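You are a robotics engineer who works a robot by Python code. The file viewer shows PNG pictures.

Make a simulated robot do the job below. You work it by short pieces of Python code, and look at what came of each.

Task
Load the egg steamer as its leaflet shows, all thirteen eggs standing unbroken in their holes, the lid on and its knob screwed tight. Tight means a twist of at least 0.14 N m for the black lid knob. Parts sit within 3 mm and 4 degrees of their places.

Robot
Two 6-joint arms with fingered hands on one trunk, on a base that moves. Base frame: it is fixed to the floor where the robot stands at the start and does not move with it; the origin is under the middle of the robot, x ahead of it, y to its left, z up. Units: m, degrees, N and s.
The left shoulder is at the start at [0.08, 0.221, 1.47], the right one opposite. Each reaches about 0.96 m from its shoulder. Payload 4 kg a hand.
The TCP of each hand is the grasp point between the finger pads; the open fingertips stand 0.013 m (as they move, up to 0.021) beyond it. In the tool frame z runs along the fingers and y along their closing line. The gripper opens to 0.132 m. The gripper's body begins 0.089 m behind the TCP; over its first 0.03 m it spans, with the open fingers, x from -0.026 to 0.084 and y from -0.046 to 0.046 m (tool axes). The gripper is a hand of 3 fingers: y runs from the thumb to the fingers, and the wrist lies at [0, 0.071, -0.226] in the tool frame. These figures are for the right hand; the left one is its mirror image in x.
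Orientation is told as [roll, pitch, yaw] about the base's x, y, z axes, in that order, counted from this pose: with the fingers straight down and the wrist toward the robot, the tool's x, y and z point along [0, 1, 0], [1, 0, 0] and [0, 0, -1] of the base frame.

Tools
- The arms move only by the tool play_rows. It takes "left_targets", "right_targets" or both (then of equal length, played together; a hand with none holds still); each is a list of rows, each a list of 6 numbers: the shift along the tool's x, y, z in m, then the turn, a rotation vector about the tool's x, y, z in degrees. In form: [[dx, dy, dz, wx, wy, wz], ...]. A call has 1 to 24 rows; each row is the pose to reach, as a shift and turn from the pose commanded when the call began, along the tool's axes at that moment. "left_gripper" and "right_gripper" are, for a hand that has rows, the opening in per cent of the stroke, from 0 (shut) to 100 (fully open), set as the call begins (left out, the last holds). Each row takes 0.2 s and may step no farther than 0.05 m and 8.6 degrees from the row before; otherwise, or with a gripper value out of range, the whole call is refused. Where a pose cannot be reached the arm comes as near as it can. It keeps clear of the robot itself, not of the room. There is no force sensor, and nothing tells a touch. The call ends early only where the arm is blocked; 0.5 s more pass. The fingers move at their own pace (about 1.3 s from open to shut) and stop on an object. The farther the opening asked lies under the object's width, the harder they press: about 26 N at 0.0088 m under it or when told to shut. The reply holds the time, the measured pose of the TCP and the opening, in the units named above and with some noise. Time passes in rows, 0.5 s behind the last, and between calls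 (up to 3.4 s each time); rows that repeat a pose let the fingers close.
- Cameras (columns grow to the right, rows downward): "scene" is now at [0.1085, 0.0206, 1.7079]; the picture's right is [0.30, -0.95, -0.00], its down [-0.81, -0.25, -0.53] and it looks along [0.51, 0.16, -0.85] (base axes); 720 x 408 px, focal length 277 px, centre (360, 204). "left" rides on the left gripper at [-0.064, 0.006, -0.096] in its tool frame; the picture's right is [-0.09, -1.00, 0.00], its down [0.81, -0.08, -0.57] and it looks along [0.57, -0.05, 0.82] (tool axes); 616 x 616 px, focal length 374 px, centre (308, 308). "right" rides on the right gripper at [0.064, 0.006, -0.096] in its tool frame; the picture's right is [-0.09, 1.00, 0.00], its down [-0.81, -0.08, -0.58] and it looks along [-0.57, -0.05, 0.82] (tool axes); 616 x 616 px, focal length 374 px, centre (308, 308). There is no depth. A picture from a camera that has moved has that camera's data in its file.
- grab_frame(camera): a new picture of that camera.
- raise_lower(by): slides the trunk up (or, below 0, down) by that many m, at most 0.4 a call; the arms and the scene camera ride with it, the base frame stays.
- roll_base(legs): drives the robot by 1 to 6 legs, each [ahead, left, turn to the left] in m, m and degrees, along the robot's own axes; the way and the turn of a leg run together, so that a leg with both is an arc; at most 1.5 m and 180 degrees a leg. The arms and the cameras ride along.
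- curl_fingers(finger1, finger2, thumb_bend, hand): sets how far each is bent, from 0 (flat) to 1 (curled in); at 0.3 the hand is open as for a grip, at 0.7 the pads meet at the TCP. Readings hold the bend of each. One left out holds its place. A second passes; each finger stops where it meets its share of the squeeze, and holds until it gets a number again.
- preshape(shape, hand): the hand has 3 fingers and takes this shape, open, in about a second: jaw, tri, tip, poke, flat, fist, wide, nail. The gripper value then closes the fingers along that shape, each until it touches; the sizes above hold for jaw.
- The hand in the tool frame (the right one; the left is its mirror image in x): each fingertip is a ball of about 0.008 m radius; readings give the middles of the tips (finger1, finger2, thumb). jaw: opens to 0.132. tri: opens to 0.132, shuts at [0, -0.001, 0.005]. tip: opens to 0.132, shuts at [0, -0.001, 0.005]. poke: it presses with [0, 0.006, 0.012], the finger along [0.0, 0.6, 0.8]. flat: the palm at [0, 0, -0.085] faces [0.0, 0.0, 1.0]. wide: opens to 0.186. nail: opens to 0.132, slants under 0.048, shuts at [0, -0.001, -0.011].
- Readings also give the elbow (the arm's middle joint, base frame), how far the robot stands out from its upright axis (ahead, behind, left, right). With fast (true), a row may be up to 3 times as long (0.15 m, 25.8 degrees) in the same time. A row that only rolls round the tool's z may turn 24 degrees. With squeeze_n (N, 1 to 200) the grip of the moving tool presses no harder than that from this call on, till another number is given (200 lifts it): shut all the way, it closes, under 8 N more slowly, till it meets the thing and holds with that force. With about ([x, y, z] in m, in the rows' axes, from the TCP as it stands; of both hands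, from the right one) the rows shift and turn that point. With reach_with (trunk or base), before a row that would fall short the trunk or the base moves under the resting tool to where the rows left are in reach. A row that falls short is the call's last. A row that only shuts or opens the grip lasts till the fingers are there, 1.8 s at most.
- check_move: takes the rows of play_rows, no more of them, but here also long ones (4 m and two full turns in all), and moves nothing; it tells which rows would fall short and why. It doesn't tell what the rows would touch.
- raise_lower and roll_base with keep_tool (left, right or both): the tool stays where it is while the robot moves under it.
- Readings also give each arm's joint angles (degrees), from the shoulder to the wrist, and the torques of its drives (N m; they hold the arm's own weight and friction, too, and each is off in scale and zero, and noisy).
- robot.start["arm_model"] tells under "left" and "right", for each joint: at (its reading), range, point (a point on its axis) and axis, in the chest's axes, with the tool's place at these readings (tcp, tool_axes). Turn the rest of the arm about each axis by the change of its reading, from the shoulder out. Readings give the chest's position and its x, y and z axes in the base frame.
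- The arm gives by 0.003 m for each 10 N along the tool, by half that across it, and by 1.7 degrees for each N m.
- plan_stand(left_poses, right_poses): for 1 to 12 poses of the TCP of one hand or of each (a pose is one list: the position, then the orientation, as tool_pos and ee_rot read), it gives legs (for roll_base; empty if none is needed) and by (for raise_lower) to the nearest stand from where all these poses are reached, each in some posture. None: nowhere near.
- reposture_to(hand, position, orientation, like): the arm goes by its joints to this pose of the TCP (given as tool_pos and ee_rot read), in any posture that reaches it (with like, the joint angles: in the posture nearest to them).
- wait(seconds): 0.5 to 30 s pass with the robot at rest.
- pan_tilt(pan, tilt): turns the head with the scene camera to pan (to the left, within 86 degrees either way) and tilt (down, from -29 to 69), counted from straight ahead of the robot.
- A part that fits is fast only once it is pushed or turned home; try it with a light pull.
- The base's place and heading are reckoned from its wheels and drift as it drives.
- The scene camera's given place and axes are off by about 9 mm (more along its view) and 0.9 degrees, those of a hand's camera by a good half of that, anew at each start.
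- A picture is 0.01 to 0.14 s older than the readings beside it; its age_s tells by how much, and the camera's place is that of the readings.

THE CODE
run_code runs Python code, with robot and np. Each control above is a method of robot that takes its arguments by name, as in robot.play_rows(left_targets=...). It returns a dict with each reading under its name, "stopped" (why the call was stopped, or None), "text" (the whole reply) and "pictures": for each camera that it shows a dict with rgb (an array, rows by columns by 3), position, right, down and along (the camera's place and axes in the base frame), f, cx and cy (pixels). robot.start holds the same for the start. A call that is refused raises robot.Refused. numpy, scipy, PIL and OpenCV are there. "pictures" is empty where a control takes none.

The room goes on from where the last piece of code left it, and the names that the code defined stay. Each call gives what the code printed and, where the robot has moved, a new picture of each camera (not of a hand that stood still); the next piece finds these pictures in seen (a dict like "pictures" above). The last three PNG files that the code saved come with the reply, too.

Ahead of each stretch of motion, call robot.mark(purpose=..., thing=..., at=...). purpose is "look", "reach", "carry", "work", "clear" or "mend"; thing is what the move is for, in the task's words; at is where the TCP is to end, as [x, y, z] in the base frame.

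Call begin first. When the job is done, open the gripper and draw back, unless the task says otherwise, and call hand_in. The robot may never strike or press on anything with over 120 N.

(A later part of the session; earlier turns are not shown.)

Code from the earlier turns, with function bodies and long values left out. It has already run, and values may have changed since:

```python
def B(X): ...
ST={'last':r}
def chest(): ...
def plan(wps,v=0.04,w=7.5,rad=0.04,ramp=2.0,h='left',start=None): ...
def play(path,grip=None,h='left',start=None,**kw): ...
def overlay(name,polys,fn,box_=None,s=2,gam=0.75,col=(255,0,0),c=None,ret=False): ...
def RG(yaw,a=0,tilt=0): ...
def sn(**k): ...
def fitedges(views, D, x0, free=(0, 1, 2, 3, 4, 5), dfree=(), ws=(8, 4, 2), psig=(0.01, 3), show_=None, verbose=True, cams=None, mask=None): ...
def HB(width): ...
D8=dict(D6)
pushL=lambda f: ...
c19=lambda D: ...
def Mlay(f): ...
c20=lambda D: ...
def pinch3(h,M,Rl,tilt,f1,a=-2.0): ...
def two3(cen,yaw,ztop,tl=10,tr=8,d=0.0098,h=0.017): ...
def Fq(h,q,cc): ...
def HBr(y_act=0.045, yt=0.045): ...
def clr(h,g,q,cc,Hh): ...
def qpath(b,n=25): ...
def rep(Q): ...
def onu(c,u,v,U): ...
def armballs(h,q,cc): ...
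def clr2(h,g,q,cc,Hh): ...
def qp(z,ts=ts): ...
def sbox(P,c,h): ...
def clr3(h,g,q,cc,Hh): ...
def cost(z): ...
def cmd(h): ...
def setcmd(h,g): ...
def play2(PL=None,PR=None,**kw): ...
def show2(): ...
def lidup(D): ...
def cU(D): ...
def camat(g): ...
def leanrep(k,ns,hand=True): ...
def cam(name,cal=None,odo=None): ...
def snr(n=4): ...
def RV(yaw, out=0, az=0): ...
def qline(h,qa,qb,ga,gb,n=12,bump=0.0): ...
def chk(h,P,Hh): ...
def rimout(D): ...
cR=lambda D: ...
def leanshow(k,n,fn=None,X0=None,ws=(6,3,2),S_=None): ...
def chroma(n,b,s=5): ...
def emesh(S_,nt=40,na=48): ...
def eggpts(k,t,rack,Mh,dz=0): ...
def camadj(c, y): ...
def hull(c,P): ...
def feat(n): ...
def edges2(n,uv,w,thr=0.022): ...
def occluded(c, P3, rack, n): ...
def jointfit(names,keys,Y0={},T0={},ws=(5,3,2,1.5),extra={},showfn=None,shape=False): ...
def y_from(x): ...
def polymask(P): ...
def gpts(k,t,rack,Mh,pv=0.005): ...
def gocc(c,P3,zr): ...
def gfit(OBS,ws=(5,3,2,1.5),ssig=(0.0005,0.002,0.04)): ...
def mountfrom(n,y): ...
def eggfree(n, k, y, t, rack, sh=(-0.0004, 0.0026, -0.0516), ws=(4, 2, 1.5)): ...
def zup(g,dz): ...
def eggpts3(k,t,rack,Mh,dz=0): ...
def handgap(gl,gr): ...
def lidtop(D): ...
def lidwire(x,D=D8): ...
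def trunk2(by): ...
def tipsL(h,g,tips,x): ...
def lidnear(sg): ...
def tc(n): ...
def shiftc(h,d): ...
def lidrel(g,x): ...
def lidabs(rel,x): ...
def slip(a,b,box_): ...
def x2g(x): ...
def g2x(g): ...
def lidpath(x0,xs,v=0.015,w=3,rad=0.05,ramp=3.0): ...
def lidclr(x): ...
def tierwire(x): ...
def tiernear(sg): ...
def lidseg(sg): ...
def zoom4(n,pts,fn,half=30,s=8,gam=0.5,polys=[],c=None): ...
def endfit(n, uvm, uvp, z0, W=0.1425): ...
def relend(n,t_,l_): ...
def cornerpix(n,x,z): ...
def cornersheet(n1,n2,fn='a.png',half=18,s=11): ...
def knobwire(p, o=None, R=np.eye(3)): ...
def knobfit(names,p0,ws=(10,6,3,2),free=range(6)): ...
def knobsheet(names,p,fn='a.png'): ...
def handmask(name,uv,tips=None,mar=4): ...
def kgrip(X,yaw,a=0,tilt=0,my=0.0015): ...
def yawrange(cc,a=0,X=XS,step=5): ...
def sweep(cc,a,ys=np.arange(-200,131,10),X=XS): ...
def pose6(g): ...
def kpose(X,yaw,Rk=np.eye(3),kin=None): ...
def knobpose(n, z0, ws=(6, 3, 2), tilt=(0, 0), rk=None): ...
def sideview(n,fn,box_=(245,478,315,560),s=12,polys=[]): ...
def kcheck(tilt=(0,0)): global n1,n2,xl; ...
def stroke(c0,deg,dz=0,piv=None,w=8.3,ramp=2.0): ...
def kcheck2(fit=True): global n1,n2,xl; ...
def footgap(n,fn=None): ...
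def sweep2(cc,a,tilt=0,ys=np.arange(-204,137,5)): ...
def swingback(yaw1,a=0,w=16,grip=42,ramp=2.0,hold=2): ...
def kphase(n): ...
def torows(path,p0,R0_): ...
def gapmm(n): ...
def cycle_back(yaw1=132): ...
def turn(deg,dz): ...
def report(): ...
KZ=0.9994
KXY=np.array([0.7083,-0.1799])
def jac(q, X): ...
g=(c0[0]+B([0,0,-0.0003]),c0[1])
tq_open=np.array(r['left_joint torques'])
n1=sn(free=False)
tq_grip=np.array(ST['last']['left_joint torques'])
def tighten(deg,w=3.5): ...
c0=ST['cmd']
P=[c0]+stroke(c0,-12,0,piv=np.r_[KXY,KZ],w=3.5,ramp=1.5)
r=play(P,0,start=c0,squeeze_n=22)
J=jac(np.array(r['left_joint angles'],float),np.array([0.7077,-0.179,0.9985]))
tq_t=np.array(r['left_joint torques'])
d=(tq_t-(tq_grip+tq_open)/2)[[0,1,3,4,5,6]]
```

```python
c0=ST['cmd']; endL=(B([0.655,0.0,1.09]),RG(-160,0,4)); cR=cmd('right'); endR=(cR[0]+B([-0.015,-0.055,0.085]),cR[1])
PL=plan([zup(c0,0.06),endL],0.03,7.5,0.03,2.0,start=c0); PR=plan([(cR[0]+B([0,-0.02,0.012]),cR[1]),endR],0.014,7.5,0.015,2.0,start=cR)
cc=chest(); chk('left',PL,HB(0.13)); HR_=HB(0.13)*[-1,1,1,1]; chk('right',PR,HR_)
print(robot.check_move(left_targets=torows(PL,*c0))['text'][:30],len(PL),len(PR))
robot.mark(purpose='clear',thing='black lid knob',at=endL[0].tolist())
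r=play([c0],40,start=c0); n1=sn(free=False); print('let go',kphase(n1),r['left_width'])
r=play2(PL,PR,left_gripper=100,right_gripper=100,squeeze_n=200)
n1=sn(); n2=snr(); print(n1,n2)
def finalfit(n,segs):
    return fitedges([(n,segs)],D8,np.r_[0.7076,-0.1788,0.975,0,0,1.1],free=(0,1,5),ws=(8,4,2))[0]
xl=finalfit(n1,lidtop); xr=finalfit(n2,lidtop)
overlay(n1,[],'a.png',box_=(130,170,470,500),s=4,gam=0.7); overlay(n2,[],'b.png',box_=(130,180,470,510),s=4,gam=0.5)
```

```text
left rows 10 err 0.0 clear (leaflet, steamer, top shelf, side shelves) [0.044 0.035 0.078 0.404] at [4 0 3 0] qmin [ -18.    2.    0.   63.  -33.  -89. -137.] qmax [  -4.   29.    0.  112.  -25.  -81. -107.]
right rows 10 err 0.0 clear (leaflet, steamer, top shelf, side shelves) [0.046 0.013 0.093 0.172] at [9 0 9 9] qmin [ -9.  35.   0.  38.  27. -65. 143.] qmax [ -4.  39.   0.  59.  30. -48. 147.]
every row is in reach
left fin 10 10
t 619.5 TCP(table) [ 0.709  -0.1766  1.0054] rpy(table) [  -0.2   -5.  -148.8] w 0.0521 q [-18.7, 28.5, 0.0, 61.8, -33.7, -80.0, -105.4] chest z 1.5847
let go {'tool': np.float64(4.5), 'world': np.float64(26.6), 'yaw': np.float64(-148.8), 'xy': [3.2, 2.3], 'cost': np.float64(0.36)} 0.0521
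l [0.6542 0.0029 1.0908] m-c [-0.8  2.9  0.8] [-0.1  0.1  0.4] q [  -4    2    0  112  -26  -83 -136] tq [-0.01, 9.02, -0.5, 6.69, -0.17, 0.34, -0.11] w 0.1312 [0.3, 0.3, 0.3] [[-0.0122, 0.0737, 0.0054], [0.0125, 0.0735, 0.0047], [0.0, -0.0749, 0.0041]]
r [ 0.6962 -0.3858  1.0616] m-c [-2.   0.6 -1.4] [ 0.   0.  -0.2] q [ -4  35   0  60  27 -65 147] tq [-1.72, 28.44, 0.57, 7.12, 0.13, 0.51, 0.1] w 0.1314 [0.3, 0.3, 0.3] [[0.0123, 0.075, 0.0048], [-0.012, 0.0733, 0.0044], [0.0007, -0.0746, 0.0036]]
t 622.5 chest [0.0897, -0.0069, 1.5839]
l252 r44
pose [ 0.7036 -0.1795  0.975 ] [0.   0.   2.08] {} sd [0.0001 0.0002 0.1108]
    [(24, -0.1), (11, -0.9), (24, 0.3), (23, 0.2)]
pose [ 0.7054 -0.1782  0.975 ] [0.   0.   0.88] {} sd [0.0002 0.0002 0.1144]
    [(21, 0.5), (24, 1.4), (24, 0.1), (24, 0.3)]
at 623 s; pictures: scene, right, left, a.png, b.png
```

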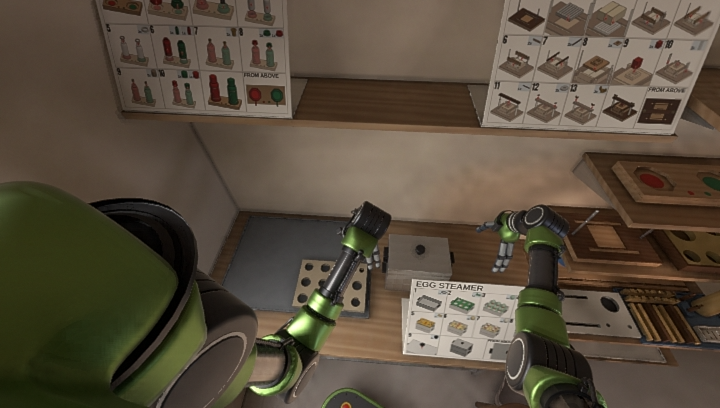

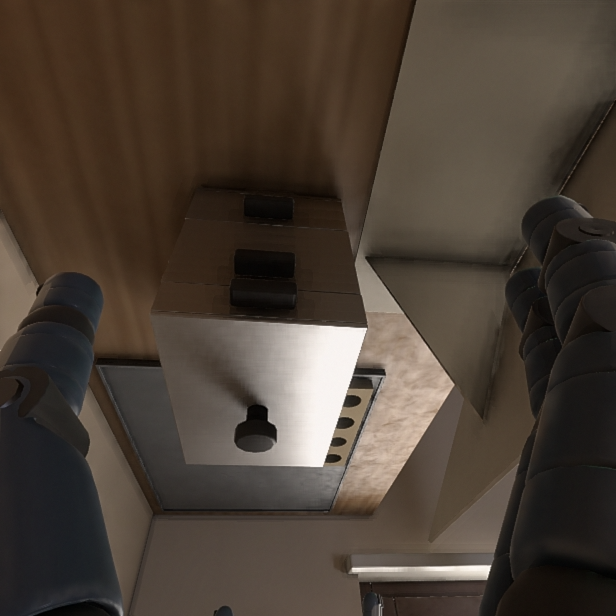

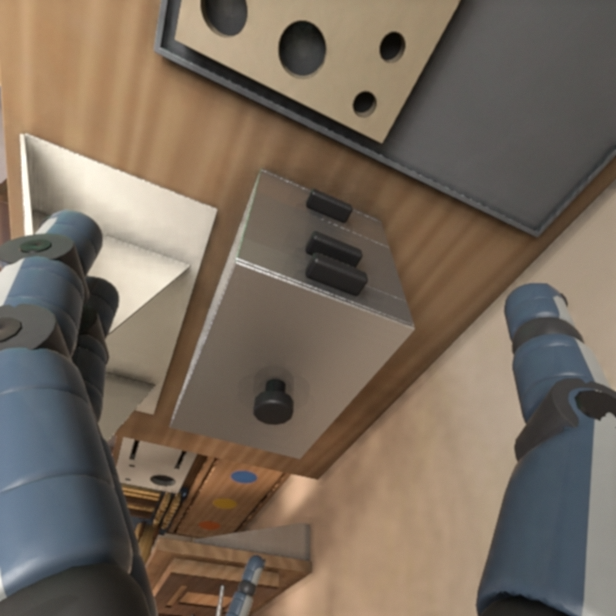

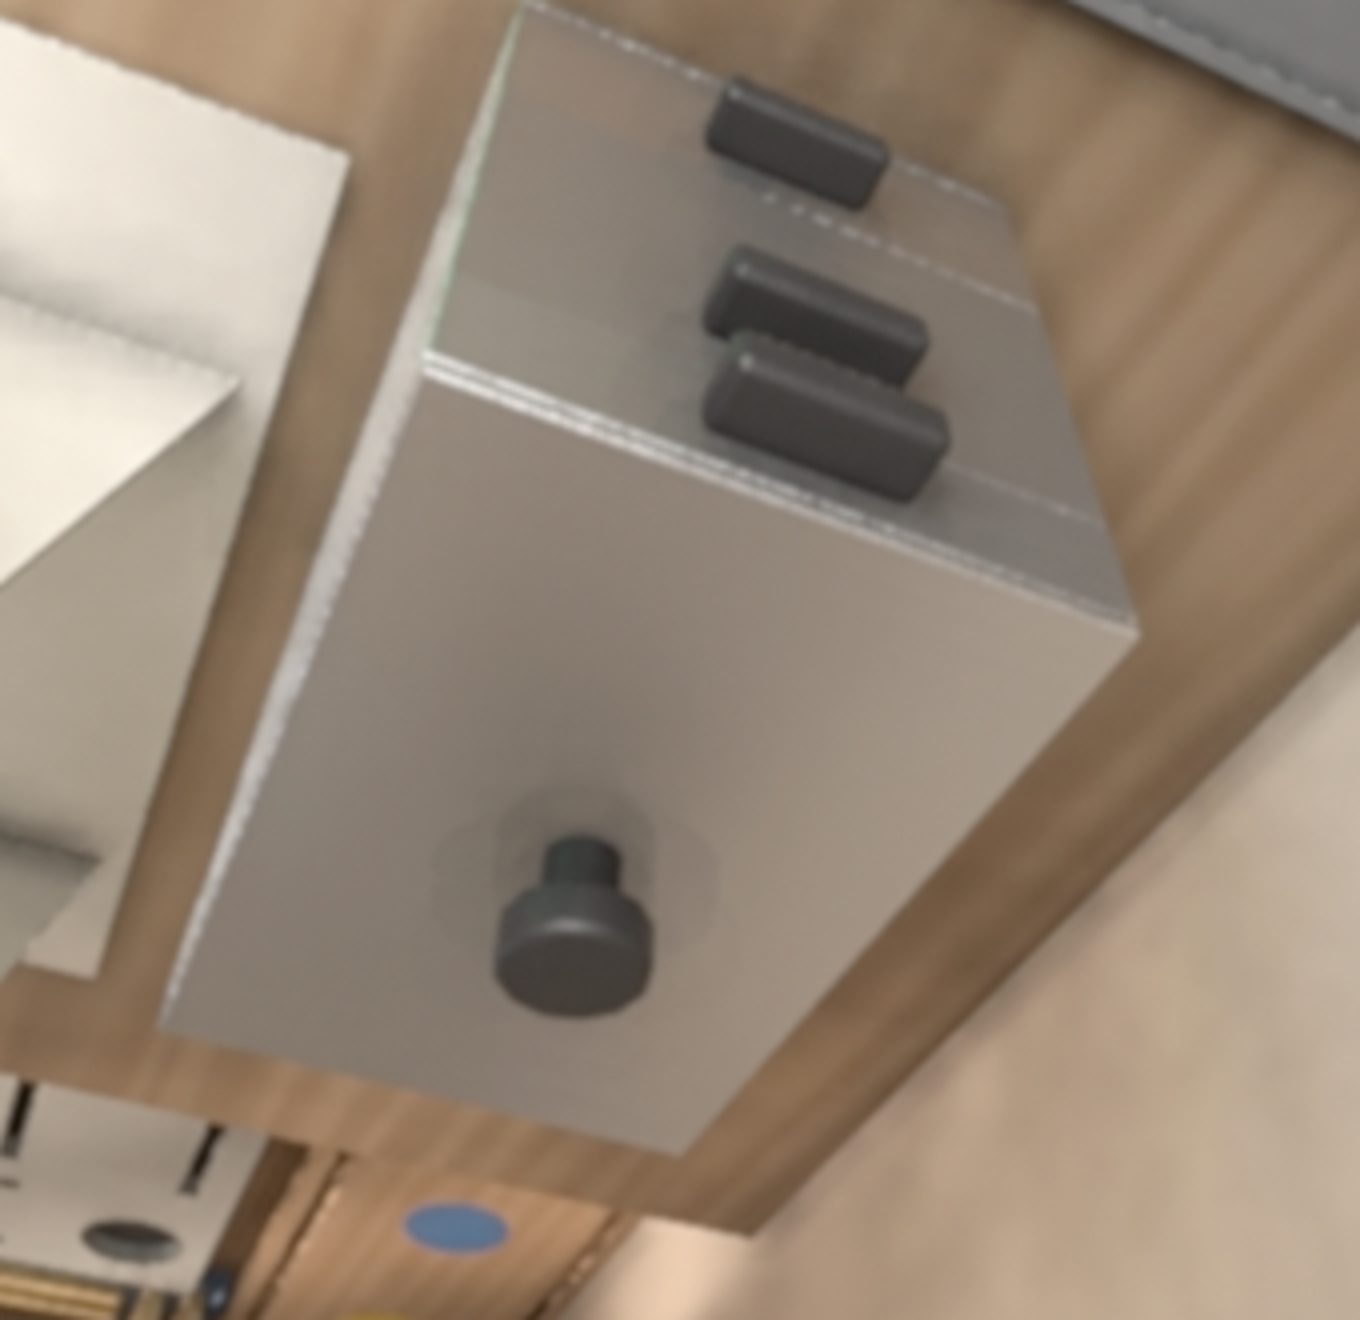

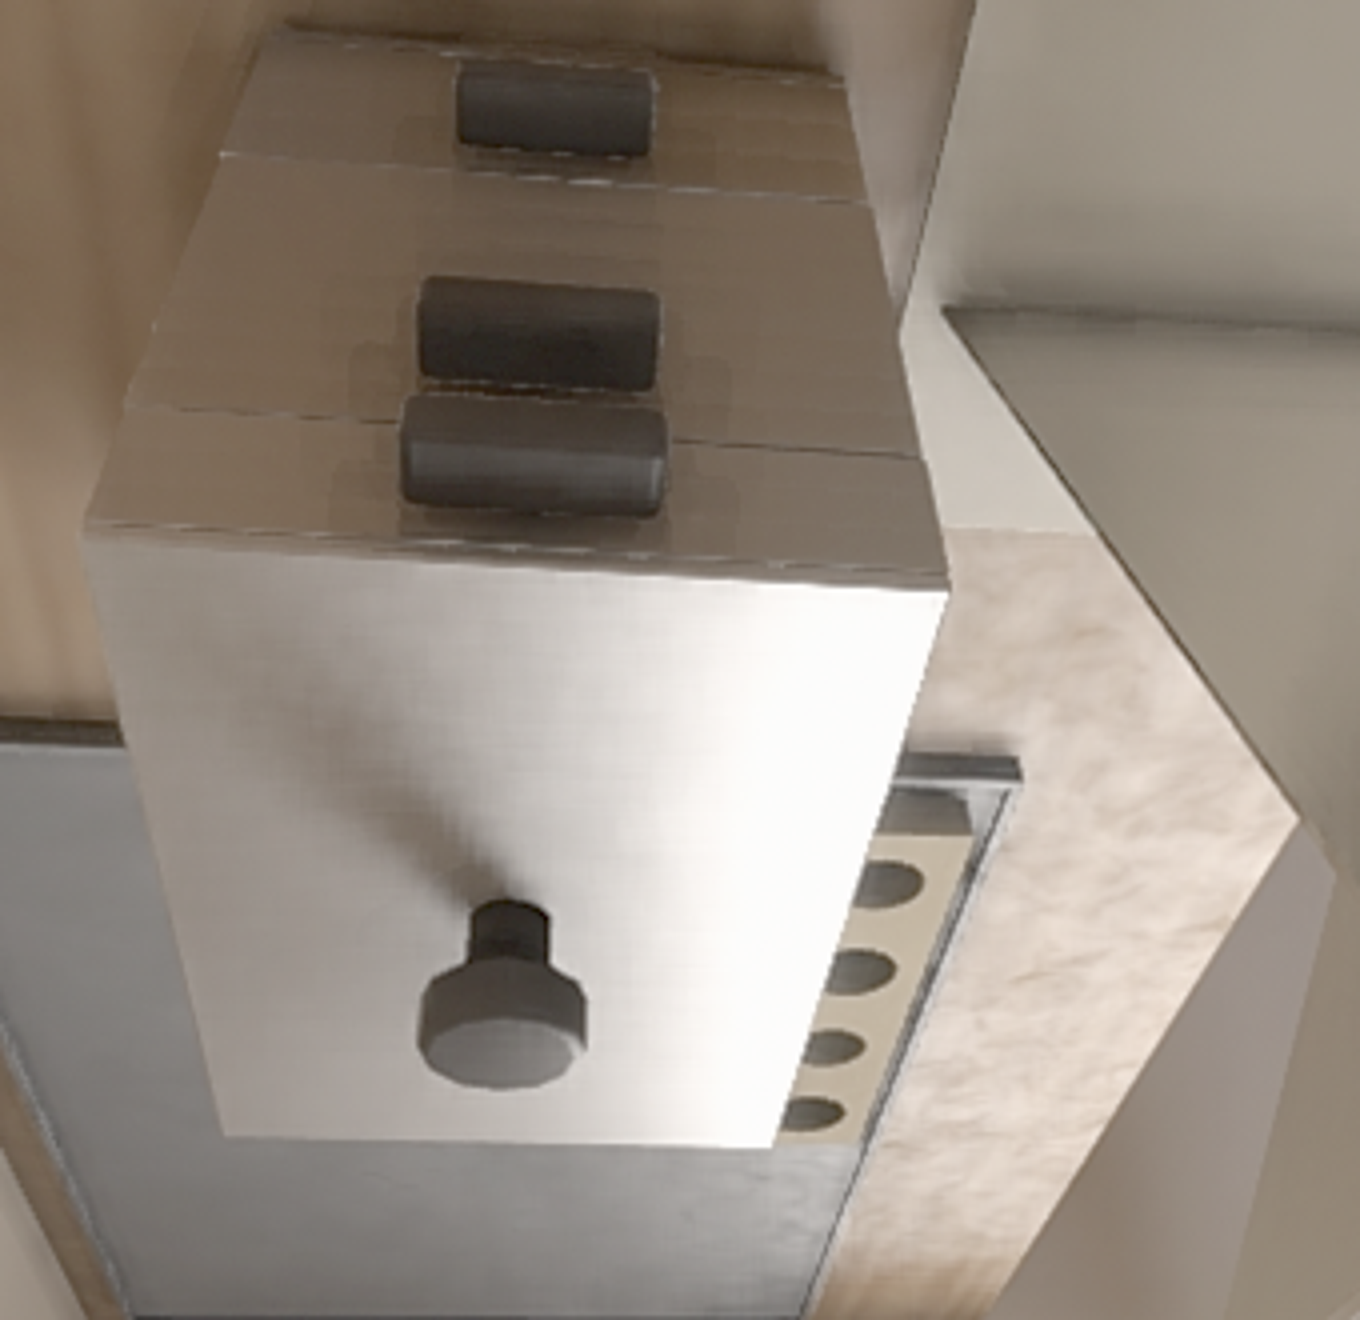

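Request:
hand_in()

```text
Handed in.
```

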